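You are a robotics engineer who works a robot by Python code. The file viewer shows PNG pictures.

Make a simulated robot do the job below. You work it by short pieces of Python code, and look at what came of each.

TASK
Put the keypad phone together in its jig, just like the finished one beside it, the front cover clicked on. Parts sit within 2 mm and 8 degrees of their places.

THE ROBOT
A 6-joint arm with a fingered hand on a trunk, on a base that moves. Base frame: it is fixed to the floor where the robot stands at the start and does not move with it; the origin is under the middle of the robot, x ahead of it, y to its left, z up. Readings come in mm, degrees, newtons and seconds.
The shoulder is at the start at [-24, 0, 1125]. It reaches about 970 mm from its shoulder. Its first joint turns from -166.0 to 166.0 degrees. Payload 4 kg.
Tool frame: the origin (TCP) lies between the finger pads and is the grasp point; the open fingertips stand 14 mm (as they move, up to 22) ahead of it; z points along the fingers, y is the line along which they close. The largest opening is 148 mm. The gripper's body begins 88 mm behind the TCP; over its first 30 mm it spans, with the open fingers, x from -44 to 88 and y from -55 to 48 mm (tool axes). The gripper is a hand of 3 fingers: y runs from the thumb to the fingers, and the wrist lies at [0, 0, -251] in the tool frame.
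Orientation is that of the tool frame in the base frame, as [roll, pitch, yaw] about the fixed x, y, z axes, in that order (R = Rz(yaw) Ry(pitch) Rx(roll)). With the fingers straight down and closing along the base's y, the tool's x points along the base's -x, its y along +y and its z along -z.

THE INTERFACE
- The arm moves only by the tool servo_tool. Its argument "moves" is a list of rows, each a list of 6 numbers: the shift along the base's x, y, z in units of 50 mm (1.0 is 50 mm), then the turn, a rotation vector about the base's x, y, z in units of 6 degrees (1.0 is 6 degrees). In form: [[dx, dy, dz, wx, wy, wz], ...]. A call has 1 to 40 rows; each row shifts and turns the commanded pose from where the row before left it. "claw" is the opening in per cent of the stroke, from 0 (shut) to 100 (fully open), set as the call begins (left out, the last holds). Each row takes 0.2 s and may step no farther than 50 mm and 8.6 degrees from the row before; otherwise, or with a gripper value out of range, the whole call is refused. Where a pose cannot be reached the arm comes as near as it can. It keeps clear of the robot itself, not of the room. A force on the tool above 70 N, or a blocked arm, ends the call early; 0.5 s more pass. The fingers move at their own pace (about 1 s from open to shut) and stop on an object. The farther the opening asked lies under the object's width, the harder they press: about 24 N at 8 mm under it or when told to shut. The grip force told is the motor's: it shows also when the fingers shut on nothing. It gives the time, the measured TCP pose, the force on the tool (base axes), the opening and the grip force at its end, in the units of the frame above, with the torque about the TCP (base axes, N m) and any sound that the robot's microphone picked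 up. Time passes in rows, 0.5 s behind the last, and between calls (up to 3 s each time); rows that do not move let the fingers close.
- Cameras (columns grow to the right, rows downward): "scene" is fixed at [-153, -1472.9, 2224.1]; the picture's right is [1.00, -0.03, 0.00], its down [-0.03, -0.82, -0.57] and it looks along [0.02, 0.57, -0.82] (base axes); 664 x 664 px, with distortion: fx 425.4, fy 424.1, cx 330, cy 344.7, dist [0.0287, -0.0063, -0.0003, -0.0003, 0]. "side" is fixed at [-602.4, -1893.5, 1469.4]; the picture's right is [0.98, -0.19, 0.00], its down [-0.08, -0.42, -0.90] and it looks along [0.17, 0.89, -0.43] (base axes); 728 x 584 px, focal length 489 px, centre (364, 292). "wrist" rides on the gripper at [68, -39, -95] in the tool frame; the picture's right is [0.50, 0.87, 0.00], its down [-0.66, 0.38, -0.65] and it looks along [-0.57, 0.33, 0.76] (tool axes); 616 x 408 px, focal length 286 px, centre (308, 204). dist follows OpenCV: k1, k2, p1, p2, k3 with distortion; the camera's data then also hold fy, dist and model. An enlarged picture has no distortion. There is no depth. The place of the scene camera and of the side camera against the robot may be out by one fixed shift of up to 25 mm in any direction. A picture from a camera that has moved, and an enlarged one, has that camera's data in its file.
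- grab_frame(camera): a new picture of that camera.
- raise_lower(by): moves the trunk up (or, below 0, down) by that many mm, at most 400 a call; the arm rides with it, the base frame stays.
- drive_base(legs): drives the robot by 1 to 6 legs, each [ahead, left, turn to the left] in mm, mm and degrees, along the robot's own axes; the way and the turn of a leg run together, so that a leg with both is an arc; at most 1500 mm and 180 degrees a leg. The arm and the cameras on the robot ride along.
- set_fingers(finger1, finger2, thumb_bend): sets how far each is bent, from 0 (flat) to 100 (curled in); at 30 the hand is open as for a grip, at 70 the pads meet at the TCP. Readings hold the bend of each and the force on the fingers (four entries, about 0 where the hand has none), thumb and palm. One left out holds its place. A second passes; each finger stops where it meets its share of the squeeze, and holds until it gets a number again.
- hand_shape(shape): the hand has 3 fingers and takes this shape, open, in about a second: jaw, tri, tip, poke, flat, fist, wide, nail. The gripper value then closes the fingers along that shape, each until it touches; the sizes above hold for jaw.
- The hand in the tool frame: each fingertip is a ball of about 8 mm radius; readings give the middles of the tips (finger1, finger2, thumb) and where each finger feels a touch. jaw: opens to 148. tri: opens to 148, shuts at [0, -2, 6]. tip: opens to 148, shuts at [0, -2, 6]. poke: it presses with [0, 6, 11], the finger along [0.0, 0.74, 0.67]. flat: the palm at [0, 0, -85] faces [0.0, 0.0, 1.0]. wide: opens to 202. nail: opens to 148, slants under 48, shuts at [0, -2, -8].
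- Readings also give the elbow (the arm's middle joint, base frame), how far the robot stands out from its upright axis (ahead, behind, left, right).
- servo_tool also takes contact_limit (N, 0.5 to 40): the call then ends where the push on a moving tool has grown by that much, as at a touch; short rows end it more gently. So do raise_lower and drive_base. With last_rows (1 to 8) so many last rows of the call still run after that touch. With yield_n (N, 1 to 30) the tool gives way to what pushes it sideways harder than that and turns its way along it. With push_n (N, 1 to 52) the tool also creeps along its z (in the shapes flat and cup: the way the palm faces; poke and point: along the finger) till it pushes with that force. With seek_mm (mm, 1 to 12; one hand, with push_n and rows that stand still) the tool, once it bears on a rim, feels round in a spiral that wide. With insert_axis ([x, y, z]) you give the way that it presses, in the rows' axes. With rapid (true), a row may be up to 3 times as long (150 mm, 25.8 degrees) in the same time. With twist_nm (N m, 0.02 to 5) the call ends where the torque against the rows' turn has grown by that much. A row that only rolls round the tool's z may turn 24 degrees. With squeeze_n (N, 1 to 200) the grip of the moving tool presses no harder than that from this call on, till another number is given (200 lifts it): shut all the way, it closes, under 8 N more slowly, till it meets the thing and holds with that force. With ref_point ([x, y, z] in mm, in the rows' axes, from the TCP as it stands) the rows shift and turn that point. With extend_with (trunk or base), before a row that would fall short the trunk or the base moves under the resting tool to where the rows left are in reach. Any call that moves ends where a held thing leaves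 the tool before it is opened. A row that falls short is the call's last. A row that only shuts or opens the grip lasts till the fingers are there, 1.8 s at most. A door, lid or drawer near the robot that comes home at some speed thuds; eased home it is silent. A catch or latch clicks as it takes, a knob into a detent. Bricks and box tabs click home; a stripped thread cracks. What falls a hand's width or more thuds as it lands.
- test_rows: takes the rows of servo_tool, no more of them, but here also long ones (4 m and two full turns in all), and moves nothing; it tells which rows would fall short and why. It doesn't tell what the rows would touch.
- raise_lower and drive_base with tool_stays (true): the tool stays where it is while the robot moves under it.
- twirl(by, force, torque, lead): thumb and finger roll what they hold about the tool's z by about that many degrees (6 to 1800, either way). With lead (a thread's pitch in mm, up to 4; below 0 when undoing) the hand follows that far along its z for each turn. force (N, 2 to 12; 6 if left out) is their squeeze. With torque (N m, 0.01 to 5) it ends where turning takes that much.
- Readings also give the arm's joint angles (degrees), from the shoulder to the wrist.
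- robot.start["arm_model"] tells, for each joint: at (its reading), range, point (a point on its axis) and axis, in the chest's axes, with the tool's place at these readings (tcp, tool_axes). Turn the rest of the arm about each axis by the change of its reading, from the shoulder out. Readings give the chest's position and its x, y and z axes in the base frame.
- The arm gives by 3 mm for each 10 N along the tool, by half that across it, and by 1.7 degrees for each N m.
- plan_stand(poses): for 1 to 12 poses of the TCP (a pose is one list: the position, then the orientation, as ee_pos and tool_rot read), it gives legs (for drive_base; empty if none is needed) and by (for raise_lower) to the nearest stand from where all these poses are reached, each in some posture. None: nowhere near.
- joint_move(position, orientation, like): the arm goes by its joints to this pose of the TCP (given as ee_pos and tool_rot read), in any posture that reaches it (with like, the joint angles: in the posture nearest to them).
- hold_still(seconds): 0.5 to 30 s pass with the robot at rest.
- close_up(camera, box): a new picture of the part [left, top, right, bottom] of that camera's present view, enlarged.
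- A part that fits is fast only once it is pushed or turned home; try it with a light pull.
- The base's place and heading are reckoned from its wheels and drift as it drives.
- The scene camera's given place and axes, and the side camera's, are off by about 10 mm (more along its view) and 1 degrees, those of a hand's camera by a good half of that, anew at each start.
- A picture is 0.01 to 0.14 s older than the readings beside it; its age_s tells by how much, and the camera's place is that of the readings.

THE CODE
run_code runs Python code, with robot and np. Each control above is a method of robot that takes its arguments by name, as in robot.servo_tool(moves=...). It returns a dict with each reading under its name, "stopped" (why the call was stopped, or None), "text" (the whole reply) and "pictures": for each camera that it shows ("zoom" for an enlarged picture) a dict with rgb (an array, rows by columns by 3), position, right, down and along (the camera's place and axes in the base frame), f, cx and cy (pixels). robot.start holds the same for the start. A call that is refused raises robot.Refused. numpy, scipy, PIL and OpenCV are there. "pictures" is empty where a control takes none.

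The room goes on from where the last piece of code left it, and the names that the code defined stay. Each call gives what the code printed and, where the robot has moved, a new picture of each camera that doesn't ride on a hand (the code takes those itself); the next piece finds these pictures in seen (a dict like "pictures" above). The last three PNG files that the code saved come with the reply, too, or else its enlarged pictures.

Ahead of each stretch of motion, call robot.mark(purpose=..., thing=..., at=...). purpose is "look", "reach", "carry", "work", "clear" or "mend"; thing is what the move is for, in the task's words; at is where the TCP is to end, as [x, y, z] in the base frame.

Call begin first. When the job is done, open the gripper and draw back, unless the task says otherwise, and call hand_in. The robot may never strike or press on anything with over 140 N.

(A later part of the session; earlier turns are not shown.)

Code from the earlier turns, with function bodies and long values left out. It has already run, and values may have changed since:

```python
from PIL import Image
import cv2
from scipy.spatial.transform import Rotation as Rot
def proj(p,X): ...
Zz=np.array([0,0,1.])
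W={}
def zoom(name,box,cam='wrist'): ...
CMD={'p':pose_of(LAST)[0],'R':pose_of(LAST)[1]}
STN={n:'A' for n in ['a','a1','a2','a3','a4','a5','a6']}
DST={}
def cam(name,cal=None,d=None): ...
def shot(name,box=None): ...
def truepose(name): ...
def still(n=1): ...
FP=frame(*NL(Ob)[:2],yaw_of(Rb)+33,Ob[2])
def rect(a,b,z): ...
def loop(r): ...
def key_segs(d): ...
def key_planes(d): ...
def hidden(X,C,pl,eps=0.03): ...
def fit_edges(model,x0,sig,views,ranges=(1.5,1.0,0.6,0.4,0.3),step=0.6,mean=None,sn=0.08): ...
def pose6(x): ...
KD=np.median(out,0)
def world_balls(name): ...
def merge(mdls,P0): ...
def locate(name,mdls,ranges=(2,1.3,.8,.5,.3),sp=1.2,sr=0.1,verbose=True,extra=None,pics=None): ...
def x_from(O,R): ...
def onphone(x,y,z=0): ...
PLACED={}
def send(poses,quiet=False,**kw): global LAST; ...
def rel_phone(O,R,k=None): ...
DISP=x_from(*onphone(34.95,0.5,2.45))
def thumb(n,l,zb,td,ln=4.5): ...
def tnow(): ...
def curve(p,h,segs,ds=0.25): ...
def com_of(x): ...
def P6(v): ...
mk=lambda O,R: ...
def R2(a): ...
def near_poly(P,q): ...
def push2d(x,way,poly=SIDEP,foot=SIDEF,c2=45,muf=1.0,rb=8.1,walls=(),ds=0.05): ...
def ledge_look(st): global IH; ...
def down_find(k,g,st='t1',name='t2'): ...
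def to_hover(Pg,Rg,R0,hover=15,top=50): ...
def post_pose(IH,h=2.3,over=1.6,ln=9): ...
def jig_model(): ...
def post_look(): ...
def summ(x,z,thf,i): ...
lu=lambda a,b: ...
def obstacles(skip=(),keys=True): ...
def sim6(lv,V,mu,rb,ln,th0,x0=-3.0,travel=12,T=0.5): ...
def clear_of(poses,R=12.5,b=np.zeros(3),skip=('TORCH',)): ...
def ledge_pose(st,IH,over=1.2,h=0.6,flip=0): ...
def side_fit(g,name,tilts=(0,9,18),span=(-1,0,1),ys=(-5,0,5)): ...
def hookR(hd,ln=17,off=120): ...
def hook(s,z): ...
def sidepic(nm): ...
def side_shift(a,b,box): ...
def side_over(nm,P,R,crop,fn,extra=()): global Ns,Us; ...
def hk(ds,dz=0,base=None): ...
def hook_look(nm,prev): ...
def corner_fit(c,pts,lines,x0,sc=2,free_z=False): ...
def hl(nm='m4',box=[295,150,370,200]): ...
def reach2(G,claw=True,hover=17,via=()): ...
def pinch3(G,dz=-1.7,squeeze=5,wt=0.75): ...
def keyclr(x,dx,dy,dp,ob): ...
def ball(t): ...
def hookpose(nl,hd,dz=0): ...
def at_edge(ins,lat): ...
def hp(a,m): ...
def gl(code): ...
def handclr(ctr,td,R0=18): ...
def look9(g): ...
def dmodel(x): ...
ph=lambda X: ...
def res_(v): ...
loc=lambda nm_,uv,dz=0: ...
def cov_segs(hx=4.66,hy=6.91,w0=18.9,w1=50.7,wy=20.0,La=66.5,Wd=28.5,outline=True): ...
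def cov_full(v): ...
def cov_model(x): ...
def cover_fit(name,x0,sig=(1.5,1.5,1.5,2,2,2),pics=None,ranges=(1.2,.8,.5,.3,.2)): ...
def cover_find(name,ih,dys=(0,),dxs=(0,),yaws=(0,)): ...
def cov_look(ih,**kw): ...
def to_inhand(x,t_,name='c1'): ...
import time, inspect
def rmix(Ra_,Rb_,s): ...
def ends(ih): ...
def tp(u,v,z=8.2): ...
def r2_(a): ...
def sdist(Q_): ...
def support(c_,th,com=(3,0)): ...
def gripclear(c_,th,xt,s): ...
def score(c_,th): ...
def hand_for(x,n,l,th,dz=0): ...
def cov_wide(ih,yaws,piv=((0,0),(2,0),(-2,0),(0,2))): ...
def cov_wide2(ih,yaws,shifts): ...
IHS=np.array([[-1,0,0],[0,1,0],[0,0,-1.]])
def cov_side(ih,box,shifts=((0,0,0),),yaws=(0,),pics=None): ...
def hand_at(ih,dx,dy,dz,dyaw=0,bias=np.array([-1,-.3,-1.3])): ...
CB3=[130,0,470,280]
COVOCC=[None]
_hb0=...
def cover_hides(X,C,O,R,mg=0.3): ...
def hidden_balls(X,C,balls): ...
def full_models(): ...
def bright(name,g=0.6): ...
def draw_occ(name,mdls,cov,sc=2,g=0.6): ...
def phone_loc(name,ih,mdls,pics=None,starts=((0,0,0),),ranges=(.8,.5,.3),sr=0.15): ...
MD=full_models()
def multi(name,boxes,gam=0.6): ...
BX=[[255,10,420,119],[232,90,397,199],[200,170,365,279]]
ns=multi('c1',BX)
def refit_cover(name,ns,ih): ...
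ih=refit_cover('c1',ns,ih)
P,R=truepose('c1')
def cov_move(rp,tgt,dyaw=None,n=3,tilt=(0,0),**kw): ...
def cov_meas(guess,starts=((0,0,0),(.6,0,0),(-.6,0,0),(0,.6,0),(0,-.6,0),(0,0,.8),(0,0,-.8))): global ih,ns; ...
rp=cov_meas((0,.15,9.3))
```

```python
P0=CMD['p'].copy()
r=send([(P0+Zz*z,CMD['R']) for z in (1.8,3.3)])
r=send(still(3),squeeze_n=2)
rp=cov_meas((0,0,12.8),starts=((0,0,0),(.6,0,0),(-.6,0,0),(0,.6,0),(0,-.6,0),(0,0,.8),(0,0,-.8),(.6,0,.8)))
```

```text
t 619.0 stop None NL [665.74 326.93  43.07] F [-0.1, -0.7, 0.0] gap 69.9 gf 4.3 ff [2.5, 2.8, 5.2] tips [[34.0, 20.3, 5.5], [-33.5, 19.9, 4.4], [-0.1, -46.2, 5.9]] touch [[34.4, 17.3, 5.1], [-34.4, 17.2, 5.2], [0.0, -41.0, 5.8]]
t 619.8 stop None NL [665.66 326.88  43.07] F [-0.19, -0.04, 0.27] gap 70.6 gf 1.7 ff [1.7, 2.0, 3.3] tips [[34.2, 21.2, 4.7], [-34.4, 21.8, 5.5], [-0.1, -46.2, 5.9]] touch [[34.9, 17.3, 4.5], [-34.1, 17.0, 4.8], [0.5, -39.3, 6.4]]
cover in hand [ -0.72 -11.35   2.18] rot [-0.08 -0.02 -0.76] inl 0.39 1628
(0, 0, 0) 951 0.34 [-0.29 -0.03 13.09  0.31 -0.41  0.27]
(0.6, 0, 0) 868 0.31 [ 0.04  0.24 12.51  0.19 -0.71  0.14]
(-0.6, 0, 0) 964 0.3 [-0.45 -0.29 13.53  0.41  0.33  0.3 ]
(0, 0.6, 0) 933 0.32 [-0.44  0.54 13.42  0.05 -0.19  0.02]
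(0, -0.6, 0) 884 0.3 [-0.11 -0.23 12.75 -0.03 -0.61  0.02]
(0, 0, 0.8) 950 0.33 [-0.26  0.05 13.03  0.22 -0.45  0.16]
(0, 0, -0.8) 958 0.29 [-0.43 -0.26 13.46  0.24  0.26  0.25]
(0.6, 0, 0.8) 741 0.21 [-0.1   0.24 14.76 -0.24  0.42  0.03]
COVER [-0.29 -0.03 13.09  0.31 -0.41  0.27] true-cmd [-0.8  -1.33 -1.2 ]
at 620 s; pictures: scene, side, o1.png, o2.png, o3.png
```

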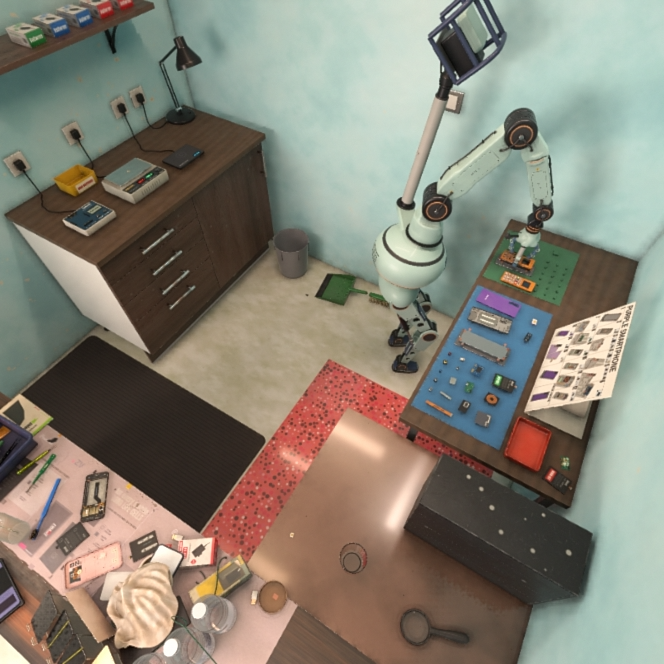

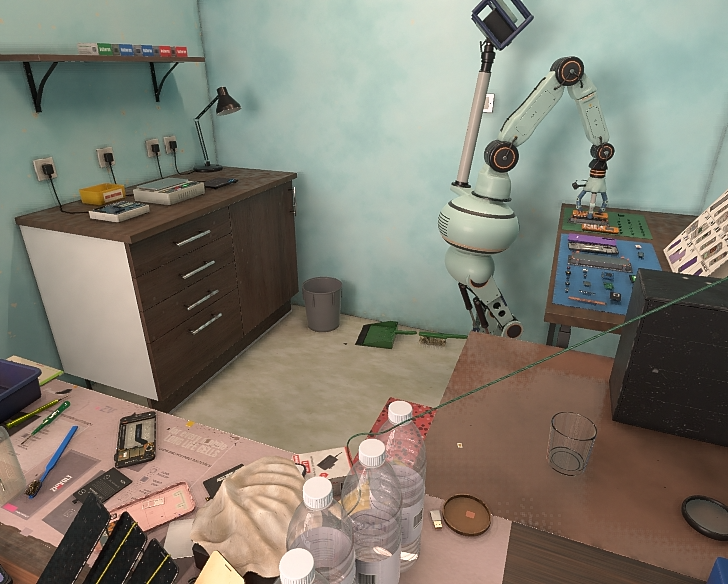

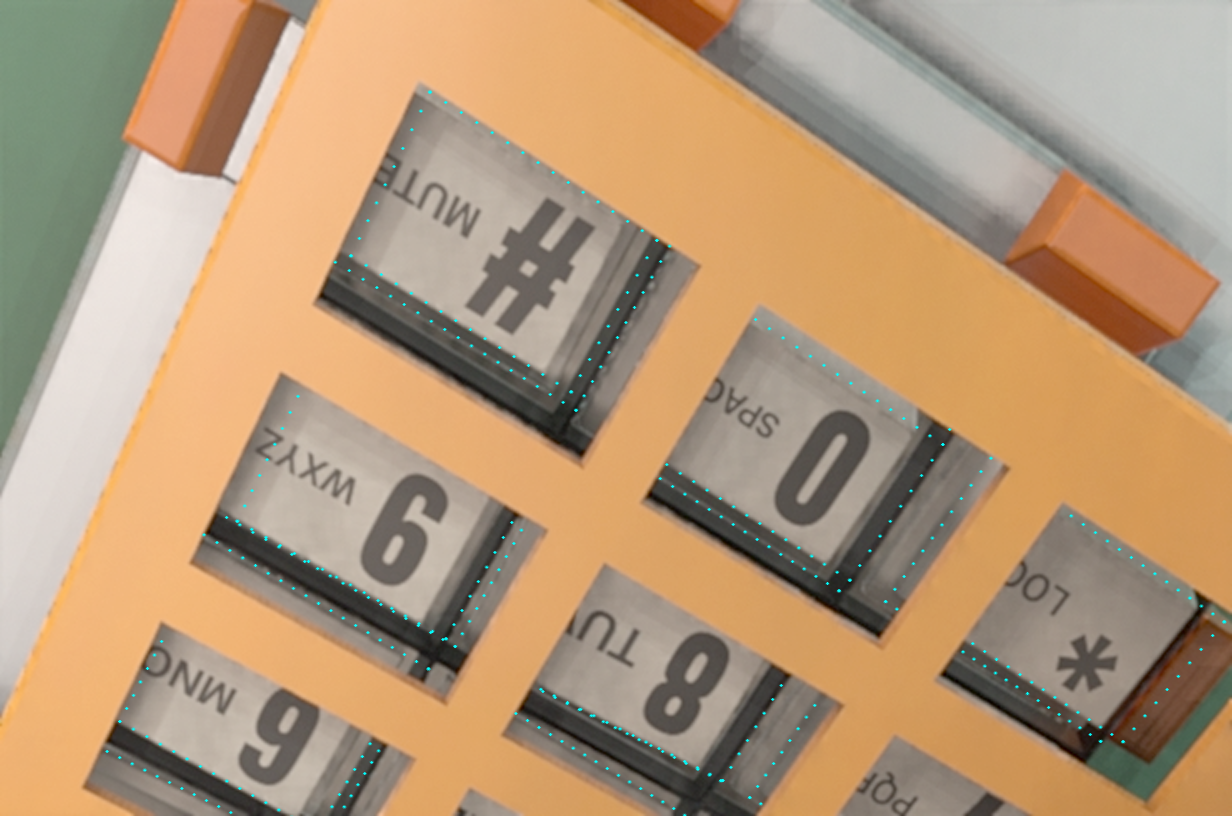

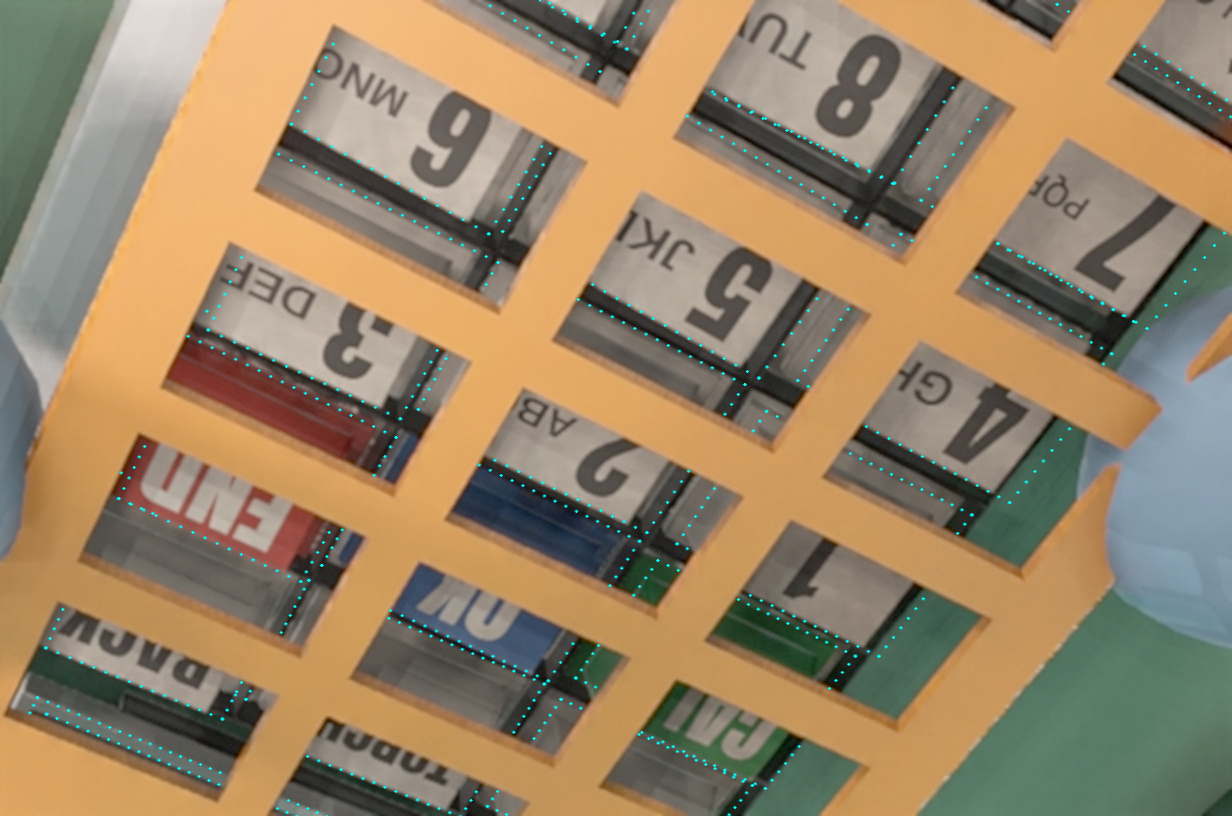

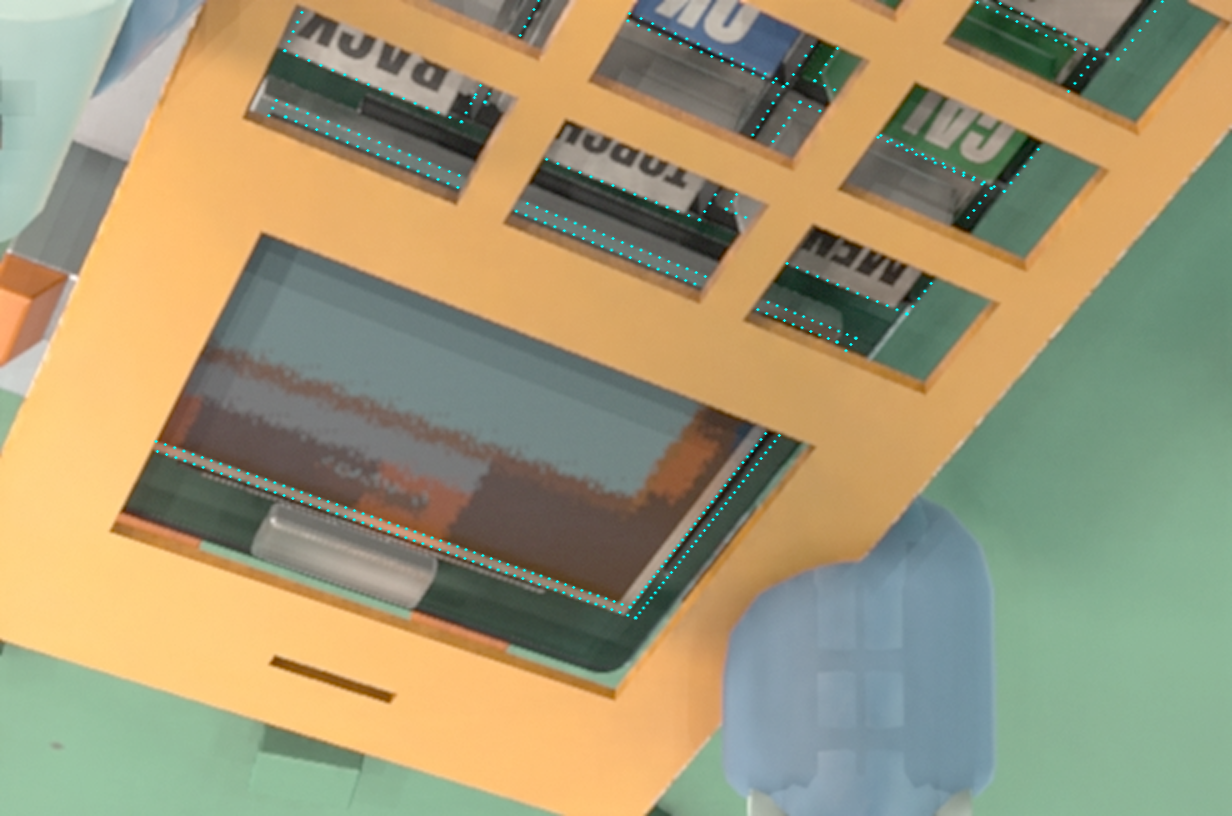

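```python
def edge_score_grid(name,ns,ih,mdls,gx,gy,gz):
    P,R=truepose(name);segs,sol=merge(mdls,np.zeros(3));cov=(P+R@ih[0],R@ih[1])
    ln=np.linalg.norm(segs[:,1]-segs[:,0],axis=1)
    X=np.concatenate([a+(b-a)*np.linspace(.08,.92,max(3,int(l/1.2)))[:,None] for (a,b),l in zip(segs,ln)]);T_=np.concatenate([np.tile((b-a)/l,(max(3,int(l/1.2)),1)) for (a,b),l in zip(segs,ln)])
    C_=cam(name)['position'];v=np.ones(len(X),bool)
    for pl in sol: v&=~hidden(X,C_,pl)
    v&=~_hb0(X,C_,world_balls(name));X,T_=X[v],T_[v]
    Gs=[]
    for n_ in ns:
        g=cv2.GaussianBlur(W[n_]['rgb'].astype(np.float32).mean(2),(0,0),1.6);Gs.append((cam(n_),cv2.Sobel(g,cv2.CV_32F,1,0)/8,cv2.Sobel(g,cv2.CV_32F,0,1)/8))
    out=[]
    for dx in gx:
      for dy in gy:
        for dz in gz:
            d=FP[1]@np.array([dx,dy,dz]);Xs=X-d;vis=~cover_hides(Xs,C_,*cov,mg=0.45);s=0;n=0
            for c,Gx,Gy in Gs:
                uv=proj(c,Xs[vis]);t2=proj(c,Xs[vis]+.01*T_[vis])-uv;t2/=np.linalg.norm(t2,axis=1)[:,None]
                m=(uv[:,0]>2)&(uv[:,1]>2)&(uv[:,0]<Gx.shape[1]-2)&(uv[:,1]<Gx.shape[0]-2);u=uv[m].astype(int)
                a=np.abs(Gx[u[:,1],u[:,0]]*t2[m,1]-Gy[u[:,1],u[:,0]]*t2[m,0]);s+=np.sqrt(a).sum();n+=m.sum()
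            out.append((s/max(n,1),dx,dy,dz))
    out.sort(reverse=True);return np.array(out)
t0=time.time()
g_=edge_score_grid('c1',ns,ih,MD,np.arange(-2,2.1,.25),np.arange(-3,3.1,.25),np.arange(-2,2.1,.5));print(g_[:6].round(2),time.time()-t0)
DST['c1'][:3]+=FP[1]@g_[0,1:]
rp=phone_loc('c1',ih,MD,pics=ns,starts=[(0,0,0)],ranges=(.4,.3,.3,.2))
P,R=truepose('c1');print(rp,P-CMD['p'])
for i,n_ in enumerate(ns): Image.fromarray(draw_occ(n_,MD,(P+R@ih[0],R@ih[1]),g=1)).save(f'o{i+1}.png')
```

```text
[[ 2.89  0.    1.25  0.  ]
 [ 2.85  0.    1.    0.  ]
 [ 2.81  0.    1.5   0.  ]
 [ 2.81  0.25  1.5  -0.5 ]
 [ 2.78  0.25  1.25 -0.5 ]
 [ 2.75 -0.25  1.    0.5 ]] 12.050905704498291
(0, 0, 0) 1016 0.36 [-0.33  1.25 13.15 -0.05 -0.37  0.02]
[-0.33  1.25 13.15 -0.05 -0.37  0.02] [-0.07 -0.25 -1.2 ]
at 620 s; pictures: o1.png, o2.png, o3.png
```

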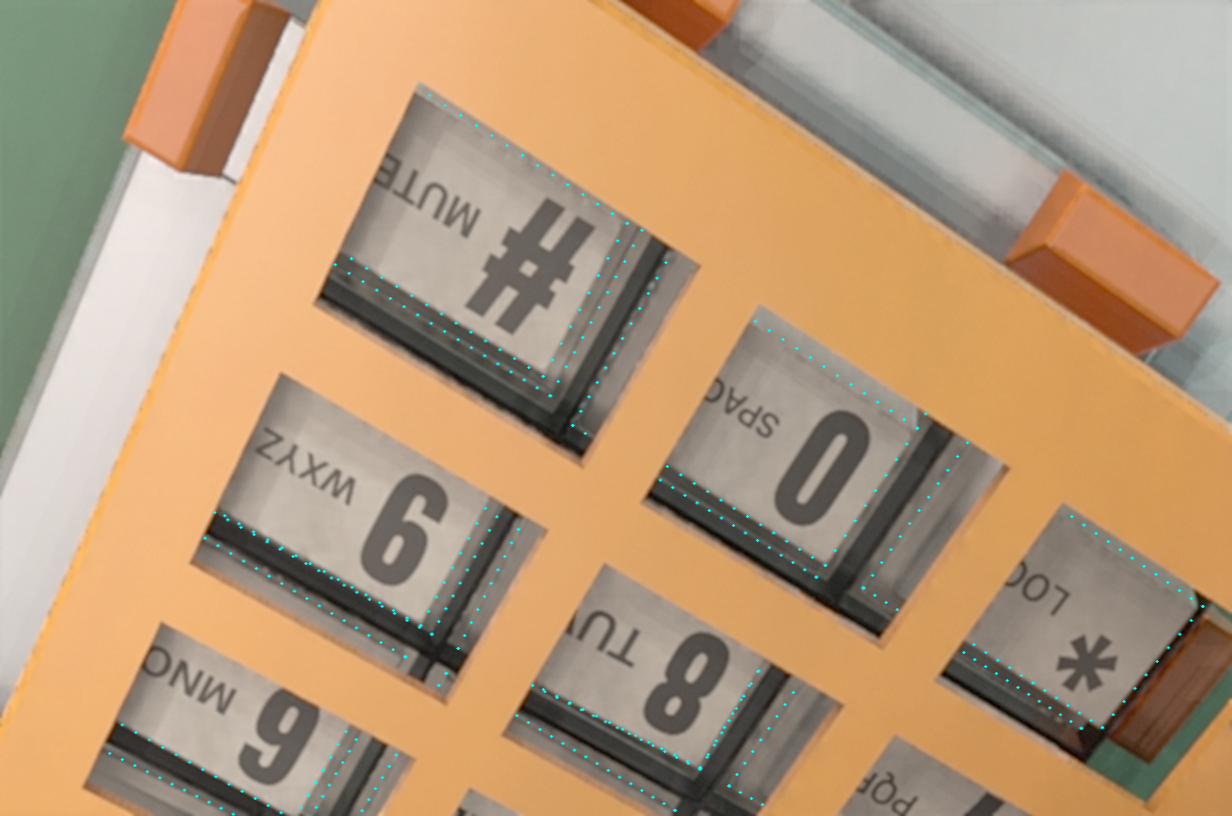

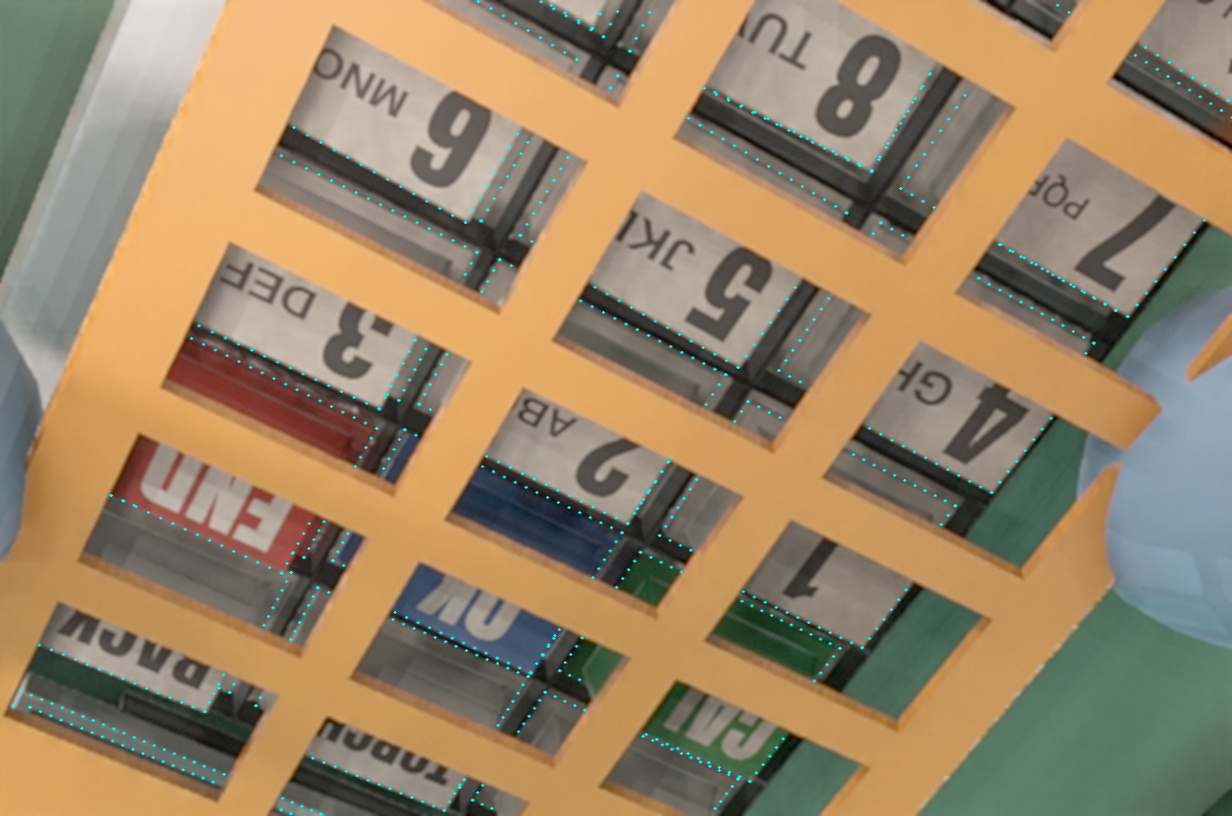

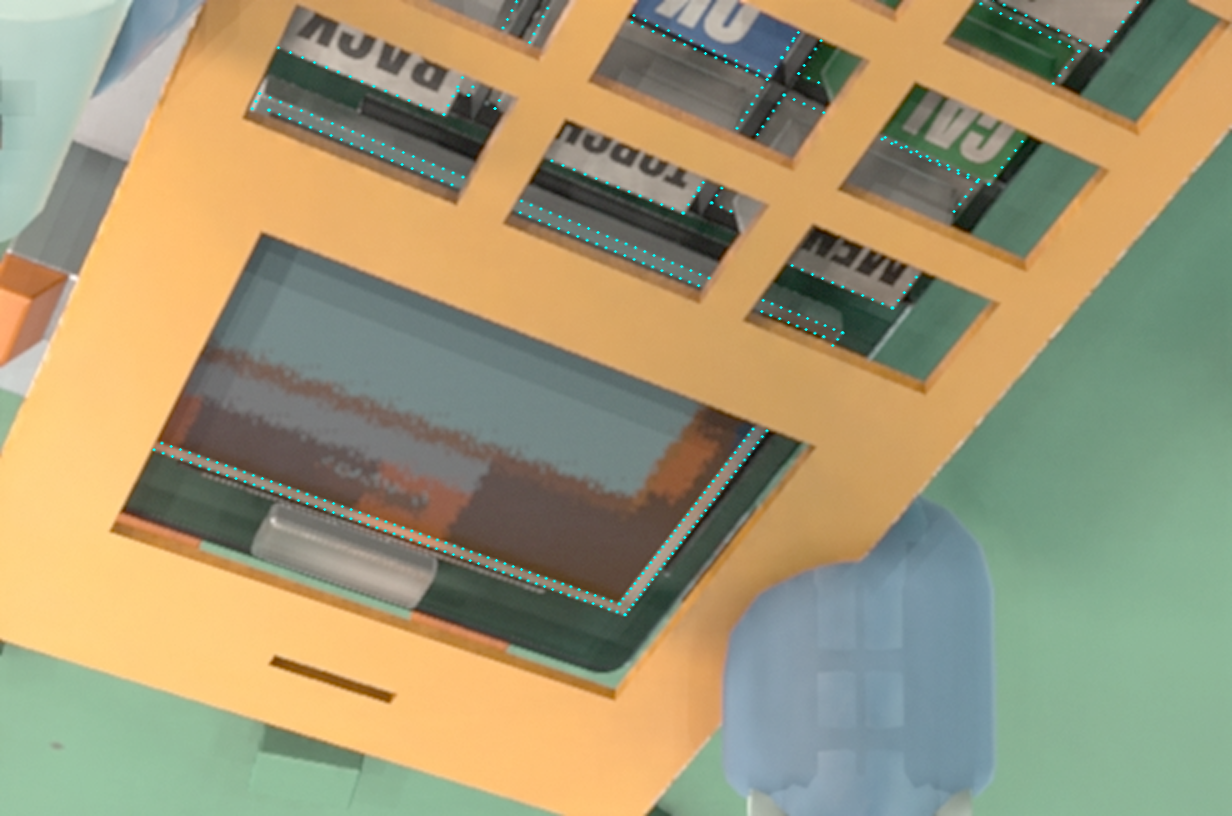

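```python
def cov_meas(guess,span=(1.5,2,2)):
    global ih,ns
    shot('c1',CB3);DST['c1']=np.zeros(6);ns=multi('c1',BX)
    P,R=truepose('c1');x0=x_from(P+R@ih[0],R@ih[1]);COVOCC[0]=None
    x,info=fit_edges(cov_model,x0,(2,2,2,2,2,2),[('c1',cam('c1'),world_balls('c1'))],ranges=(1.5,1,.6,.4),step=1.5)
    O,Ro=pose6(x);ih=refit_cover('c1',ns,(R.T@(O-P),R.T@Ro))
    DST['c1'][:3]=onphone(*guess)[0]-(P+R@ih[0])
    g_=edge_score_grid('c1',ns,ih,MD,np.arange(-span[0],span[0]+.1,.25),np.arange(-span[1],span[1]+.1,.25),np.arange(-span[2],span[2]+.1,.5));print(g_[:3].round(2))
    DST['c1'][:3]+=FP[1]@g_[0,1:]
    rp=phone_loc('c1',ih,MD,pics=ns,starts=[(0,0,0)],ranges=(.5,.4,.3,.2))
    P,R=truepose('c1');print('COVER',rp.round(2),'true-cmd',(P-CMD['p']).round(2))
    for i,n_ in enumerate(ns): Image.fromarray(draw_occ(n_,MD,(P+R@ih[0],R@ih[1]),g=1)).save(f'o{i+1}.png')
    return rp
r=cov_move(rp,(-0.05,0.35,9.2),dyaw=0,n=5,squeeze_n=1.3,contact_limit=2.5)
rp=cov_meas((0,.4,9.8))
```

```text
t 621.1 stop None NL [667.33 325.22  39.17] F [0.3, -0.1, -0.8] gap 71.1 gf 1.1 ff [1.0, 1.4, 2.2] tips [[34.2, 21.2, 4.7], [-35.2, 20.6, 6.0], [-0.1, -47.2, 6.7]] touch [[34.7, 17.3, 4.7], [-35.1, 17.0, 5.8], [-0.5, -40.2, 6.3]]
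cover in hand [ -0.76 -11.53   2.36] rot [-0.18  0.08 -0.68] inl 0.4 1652
[[ 3.34  0.25 -1.25 -1.  ]
 [ 3.32  0.   -1.25 -0.5 ]
 [ 3.27  0.25 -1.   -1.  ]]
(0, 0, 0) 915 0.36 [ 0.21 -0.68  8.76  0.1  -0.11 -0.06]
COVER [ 0.21 -0.68  8.76  0.1  -0.11 -0.06] true-cmd [-0.35 -1.08 -1.46]
at 621 s; pictures: scene, side, o1.png, o2.png, o3.png
```

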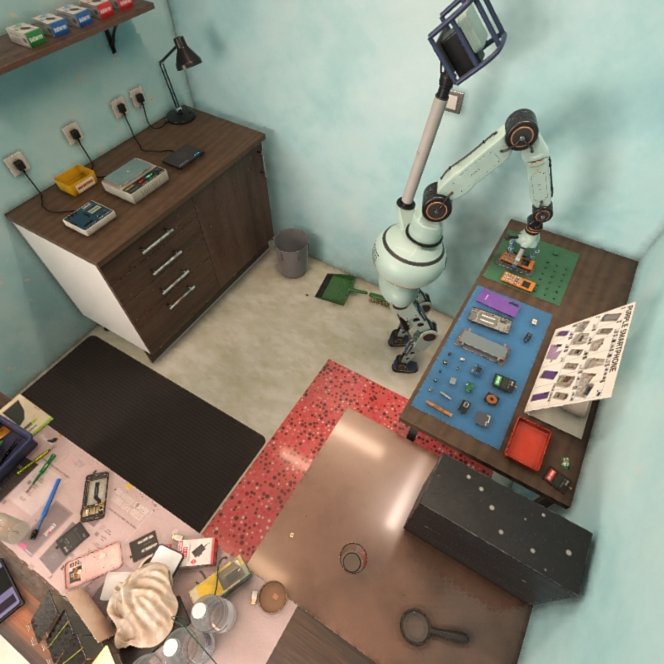

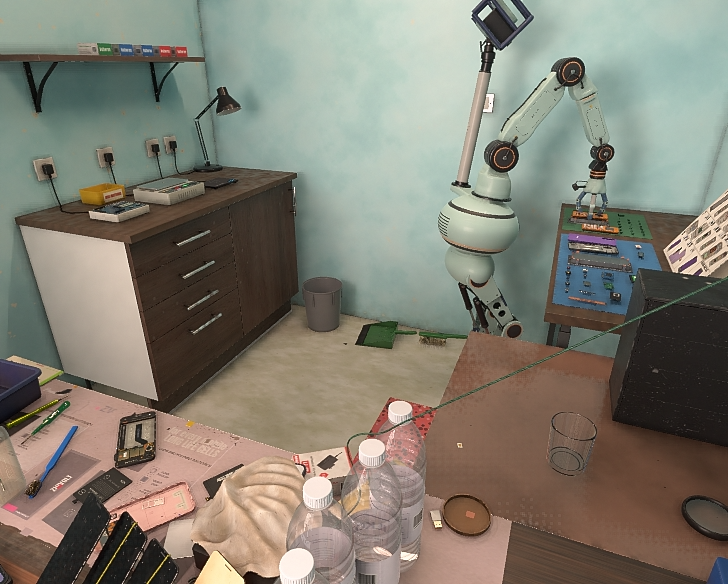

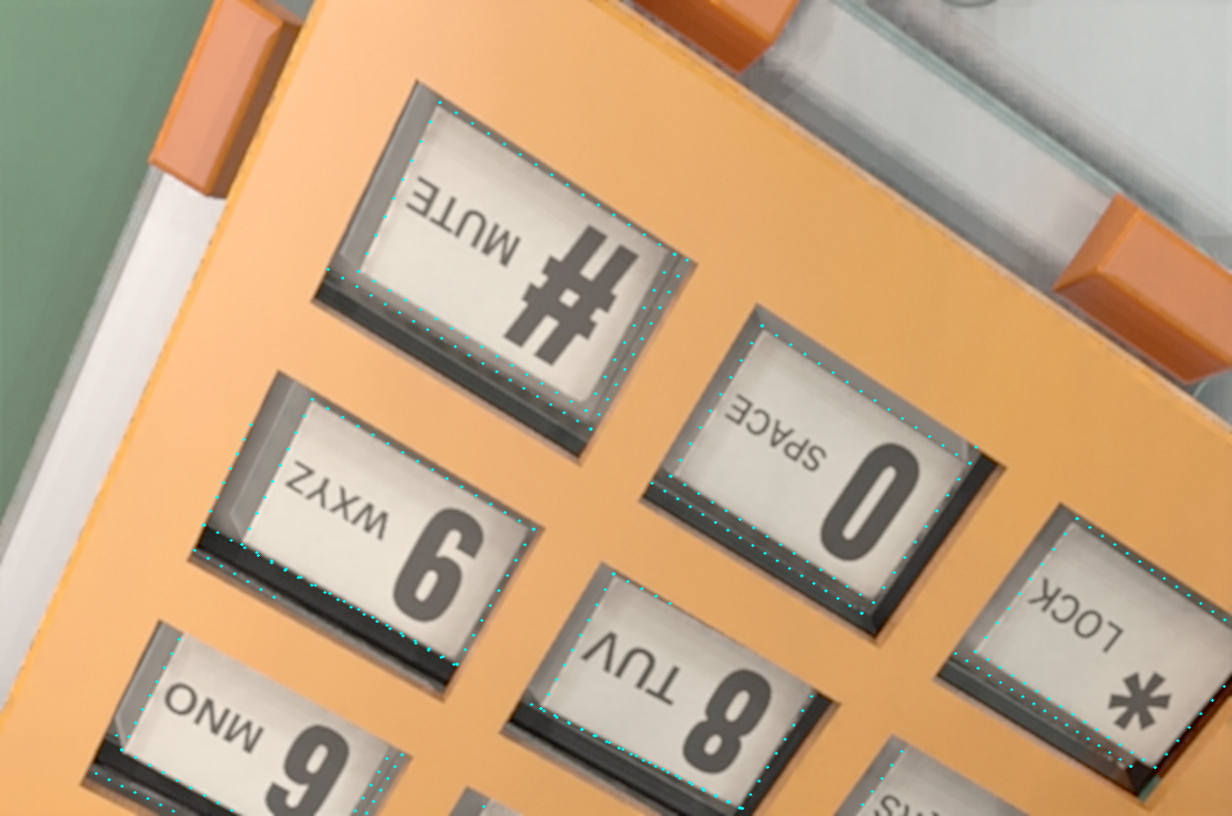

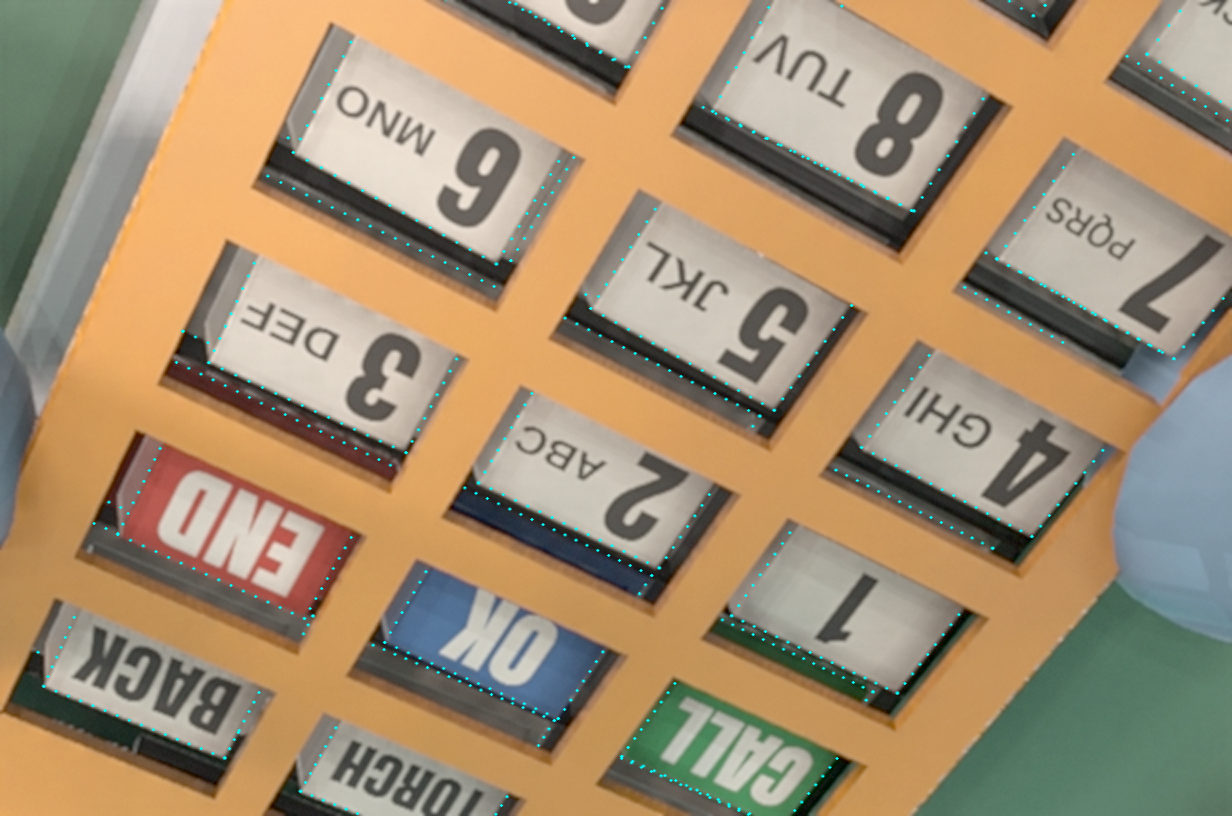

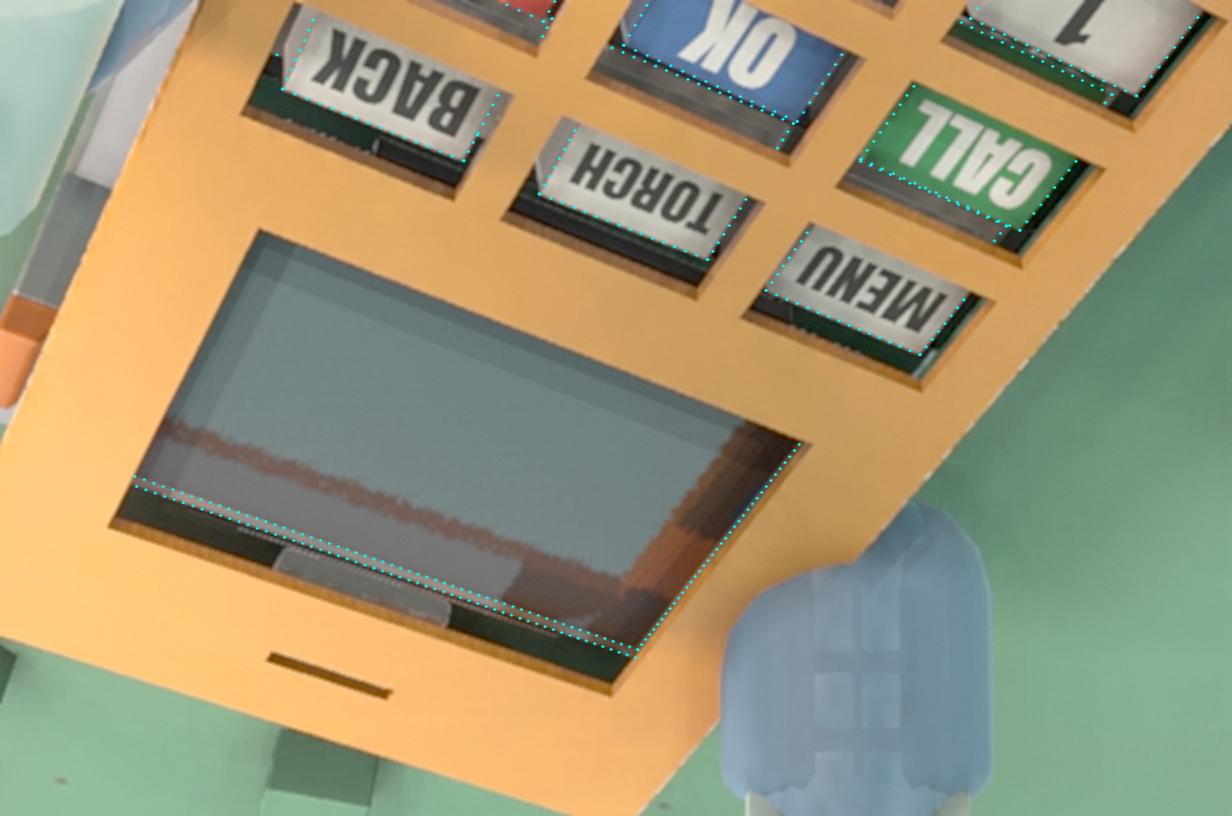

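```python
r=cov_move(rp,(0.1,-0.05,8.3),dyaw=0,n=2)
rp=cov_meas((0.1,0,8.3),span=(1.25,1.5,1.5))
```

```text
t 621.6 stop None NL [667.33 325.22  39.27] F [0.6, -0.9, 0.3] gap 71.3 gf 1.1 ff [1.0, 1.2, 2.2] tips [[34.2, 21.2, 4.7], [-35.2, 20.6, 6.0], [-0.1, -47.2, 6.7]] touch [[35.2, 16.9, 4.9], [-34.8, 16.7, 6.2], [-0.3, -39.9, 6.1]]
cover in hand [ -0.7  -11.4    2.36] rot [-0.17  0.1  -0.87] inl 0.4 1653
[[ 3.21  0.   -0.75  1.  ]
 [ 3.19  0.25 -0.5   0.  ]
 [ 3.16  0.   -0.5   0.5 ]]
(0, 0, 0) 909 0.36 [ 0.2  -0.5   8.79  0.22 -0.14  0.2 ]
COVER [ 0.2  -0.5   8.79  0.22 -0.14  0.2 ] true-cmd [-0.55 -1.64 -0.94]
at 622 s; pictures: scene, side, o1.png, o2.png, o3.png
```

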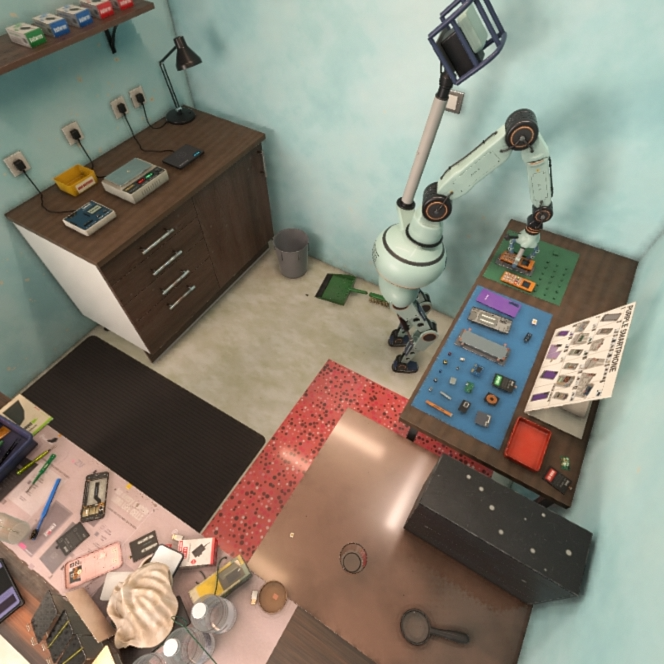

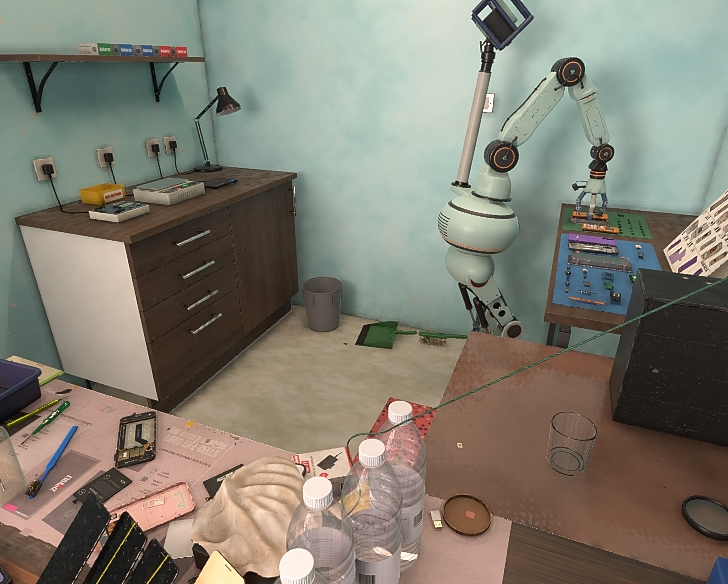

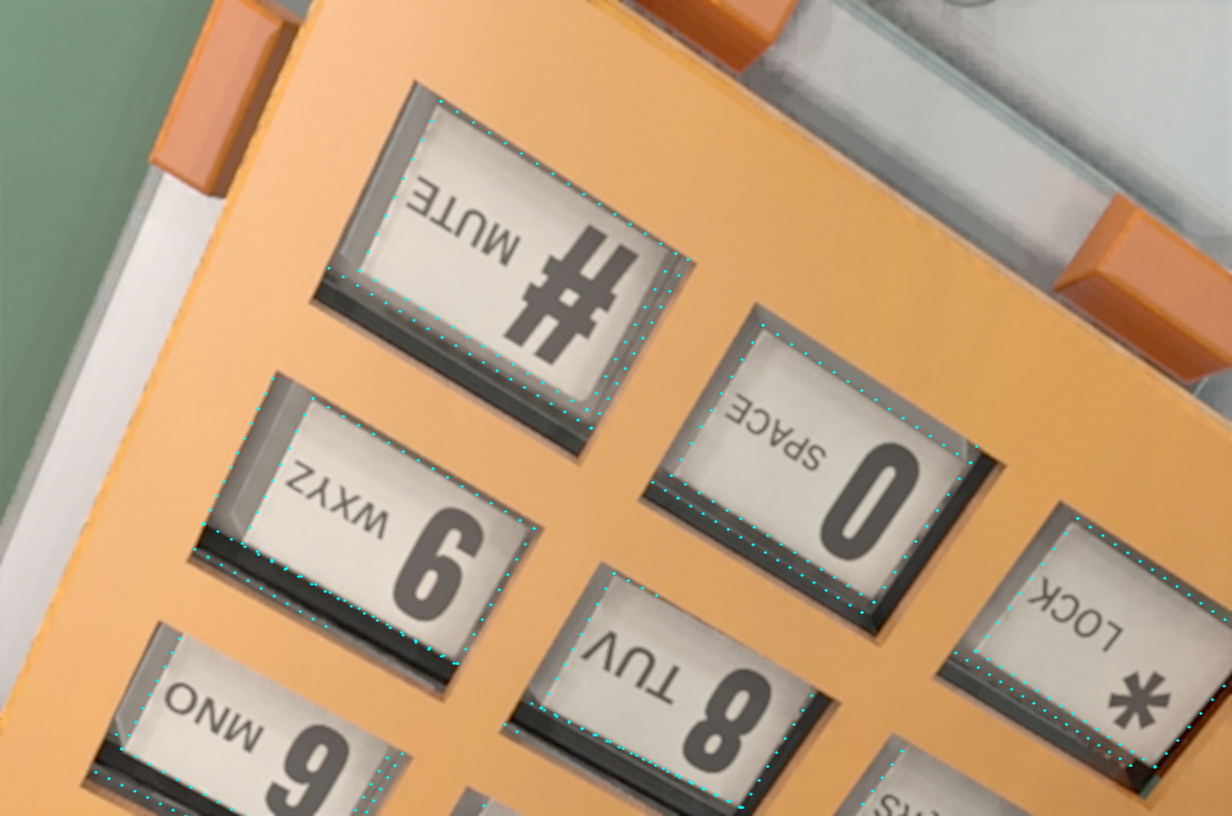

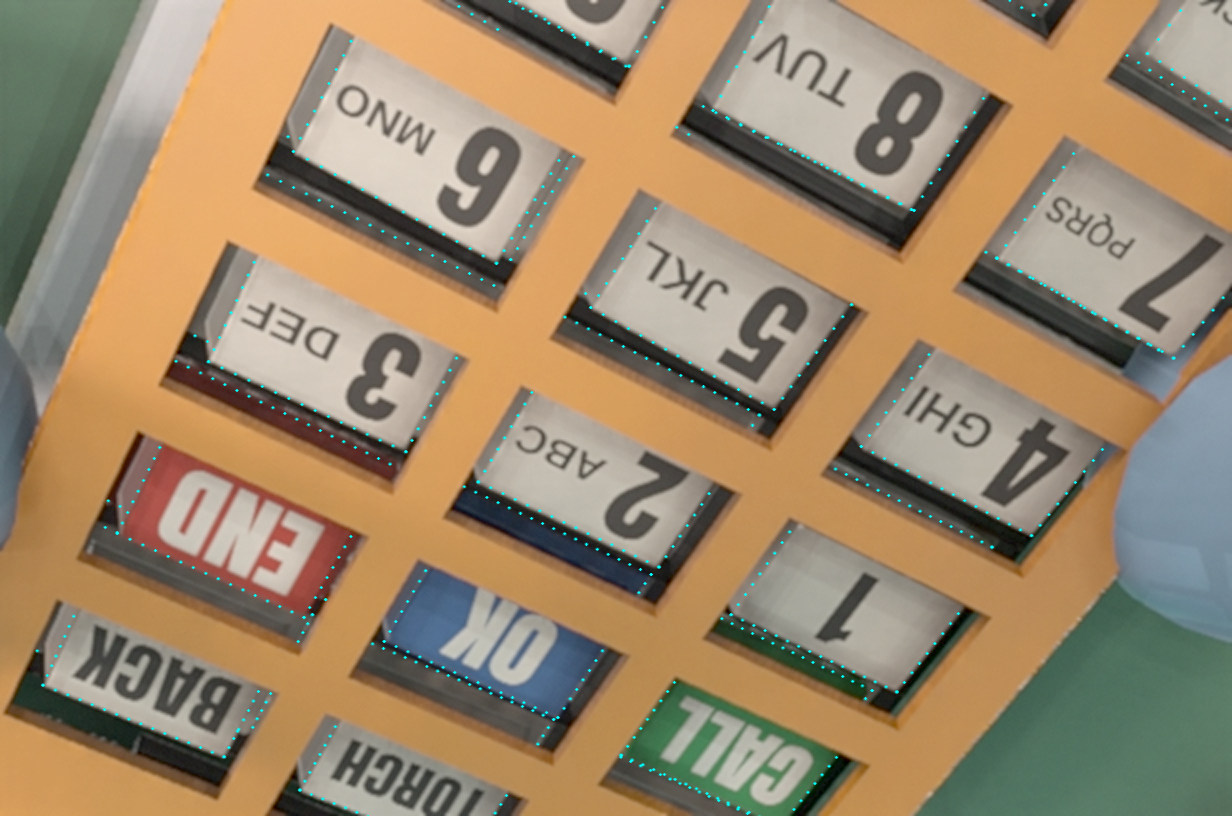

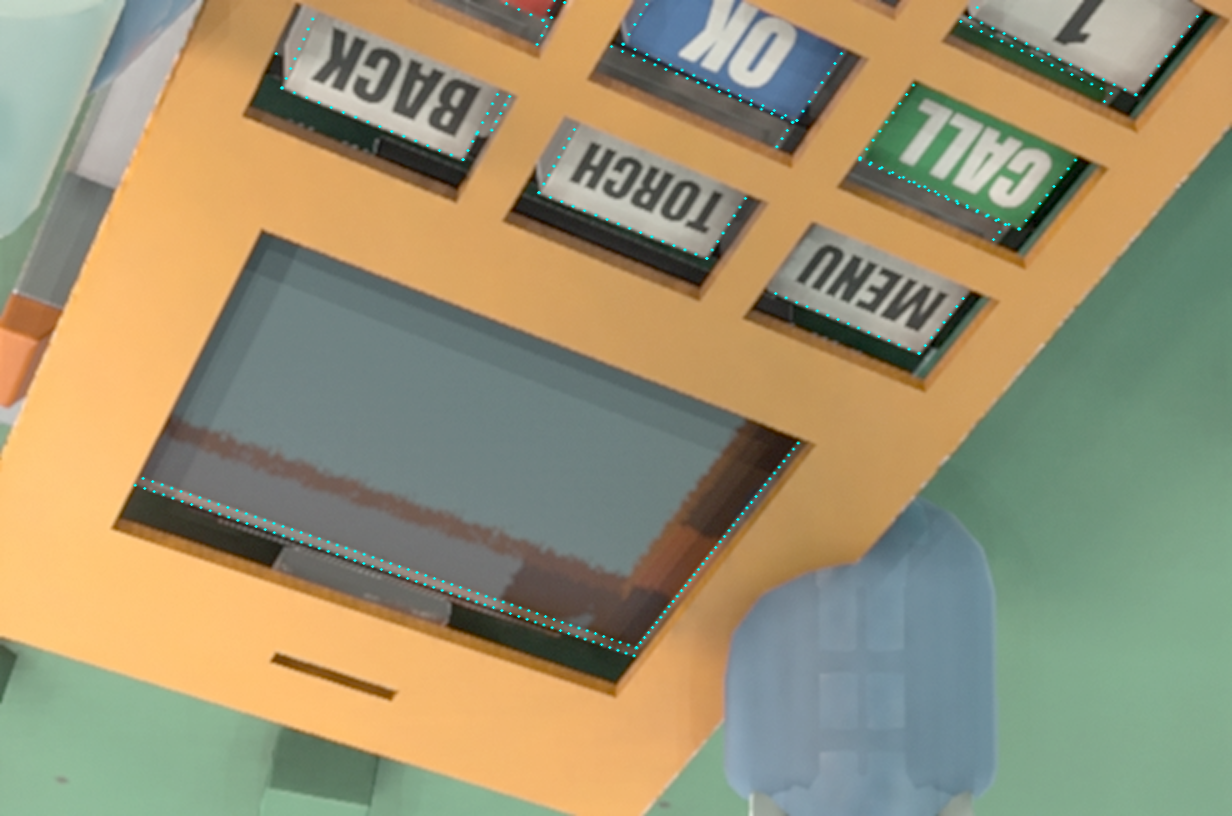

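```python
P0=CMD['p'].copy();d=FP[1]@np.array([-.05,.35,-.1])
r=send([(P0+d*.6,CMD['R']),(P0+d,CMD['R']),(P0+d,CMD['R'])])
rp=cov_meas((0.1,0,8.5),span=(1.25,1.5,1.5))
```

```text
t 622.3 stop None NL [665.03 327.3   38.07] F [-0.2, 0.3, 0.0] gap 71.3 gf 1.6 ff [1.0, 1.2, 2.2] tips [[34.2, 21.2, 4.7], [-35.2, 20.6, 6.0], [-0.1, -47.2, 6.7]] touch [[35.6, 17.5, 5.2], [-35.3, 17.1, 6.1], [0.6, -39.8, 6.1]]
cover in hand [ -0.71 -11.42   2.35] rot [-0.2   0.11 -0.88] inl 0.4 1650
[[ 3.37 -0.5   0.25  0.5 ]
 [ 3.24 -0.5   0.    0.5 ]
 [ 3.2  -0.75  0.    1.  ]]
(0, 0, 0) 977 0.35 [-0.44  0.34  8.91  0.21 -0.09  0.19]
COVER [-0.44  0.34  8.91  0.21 -0.09  0.19] true-cmd [-0.76 -0.89 -0.74]
at 622 s; pictures: scene, side, o1.png, o2.png, o3.png
```

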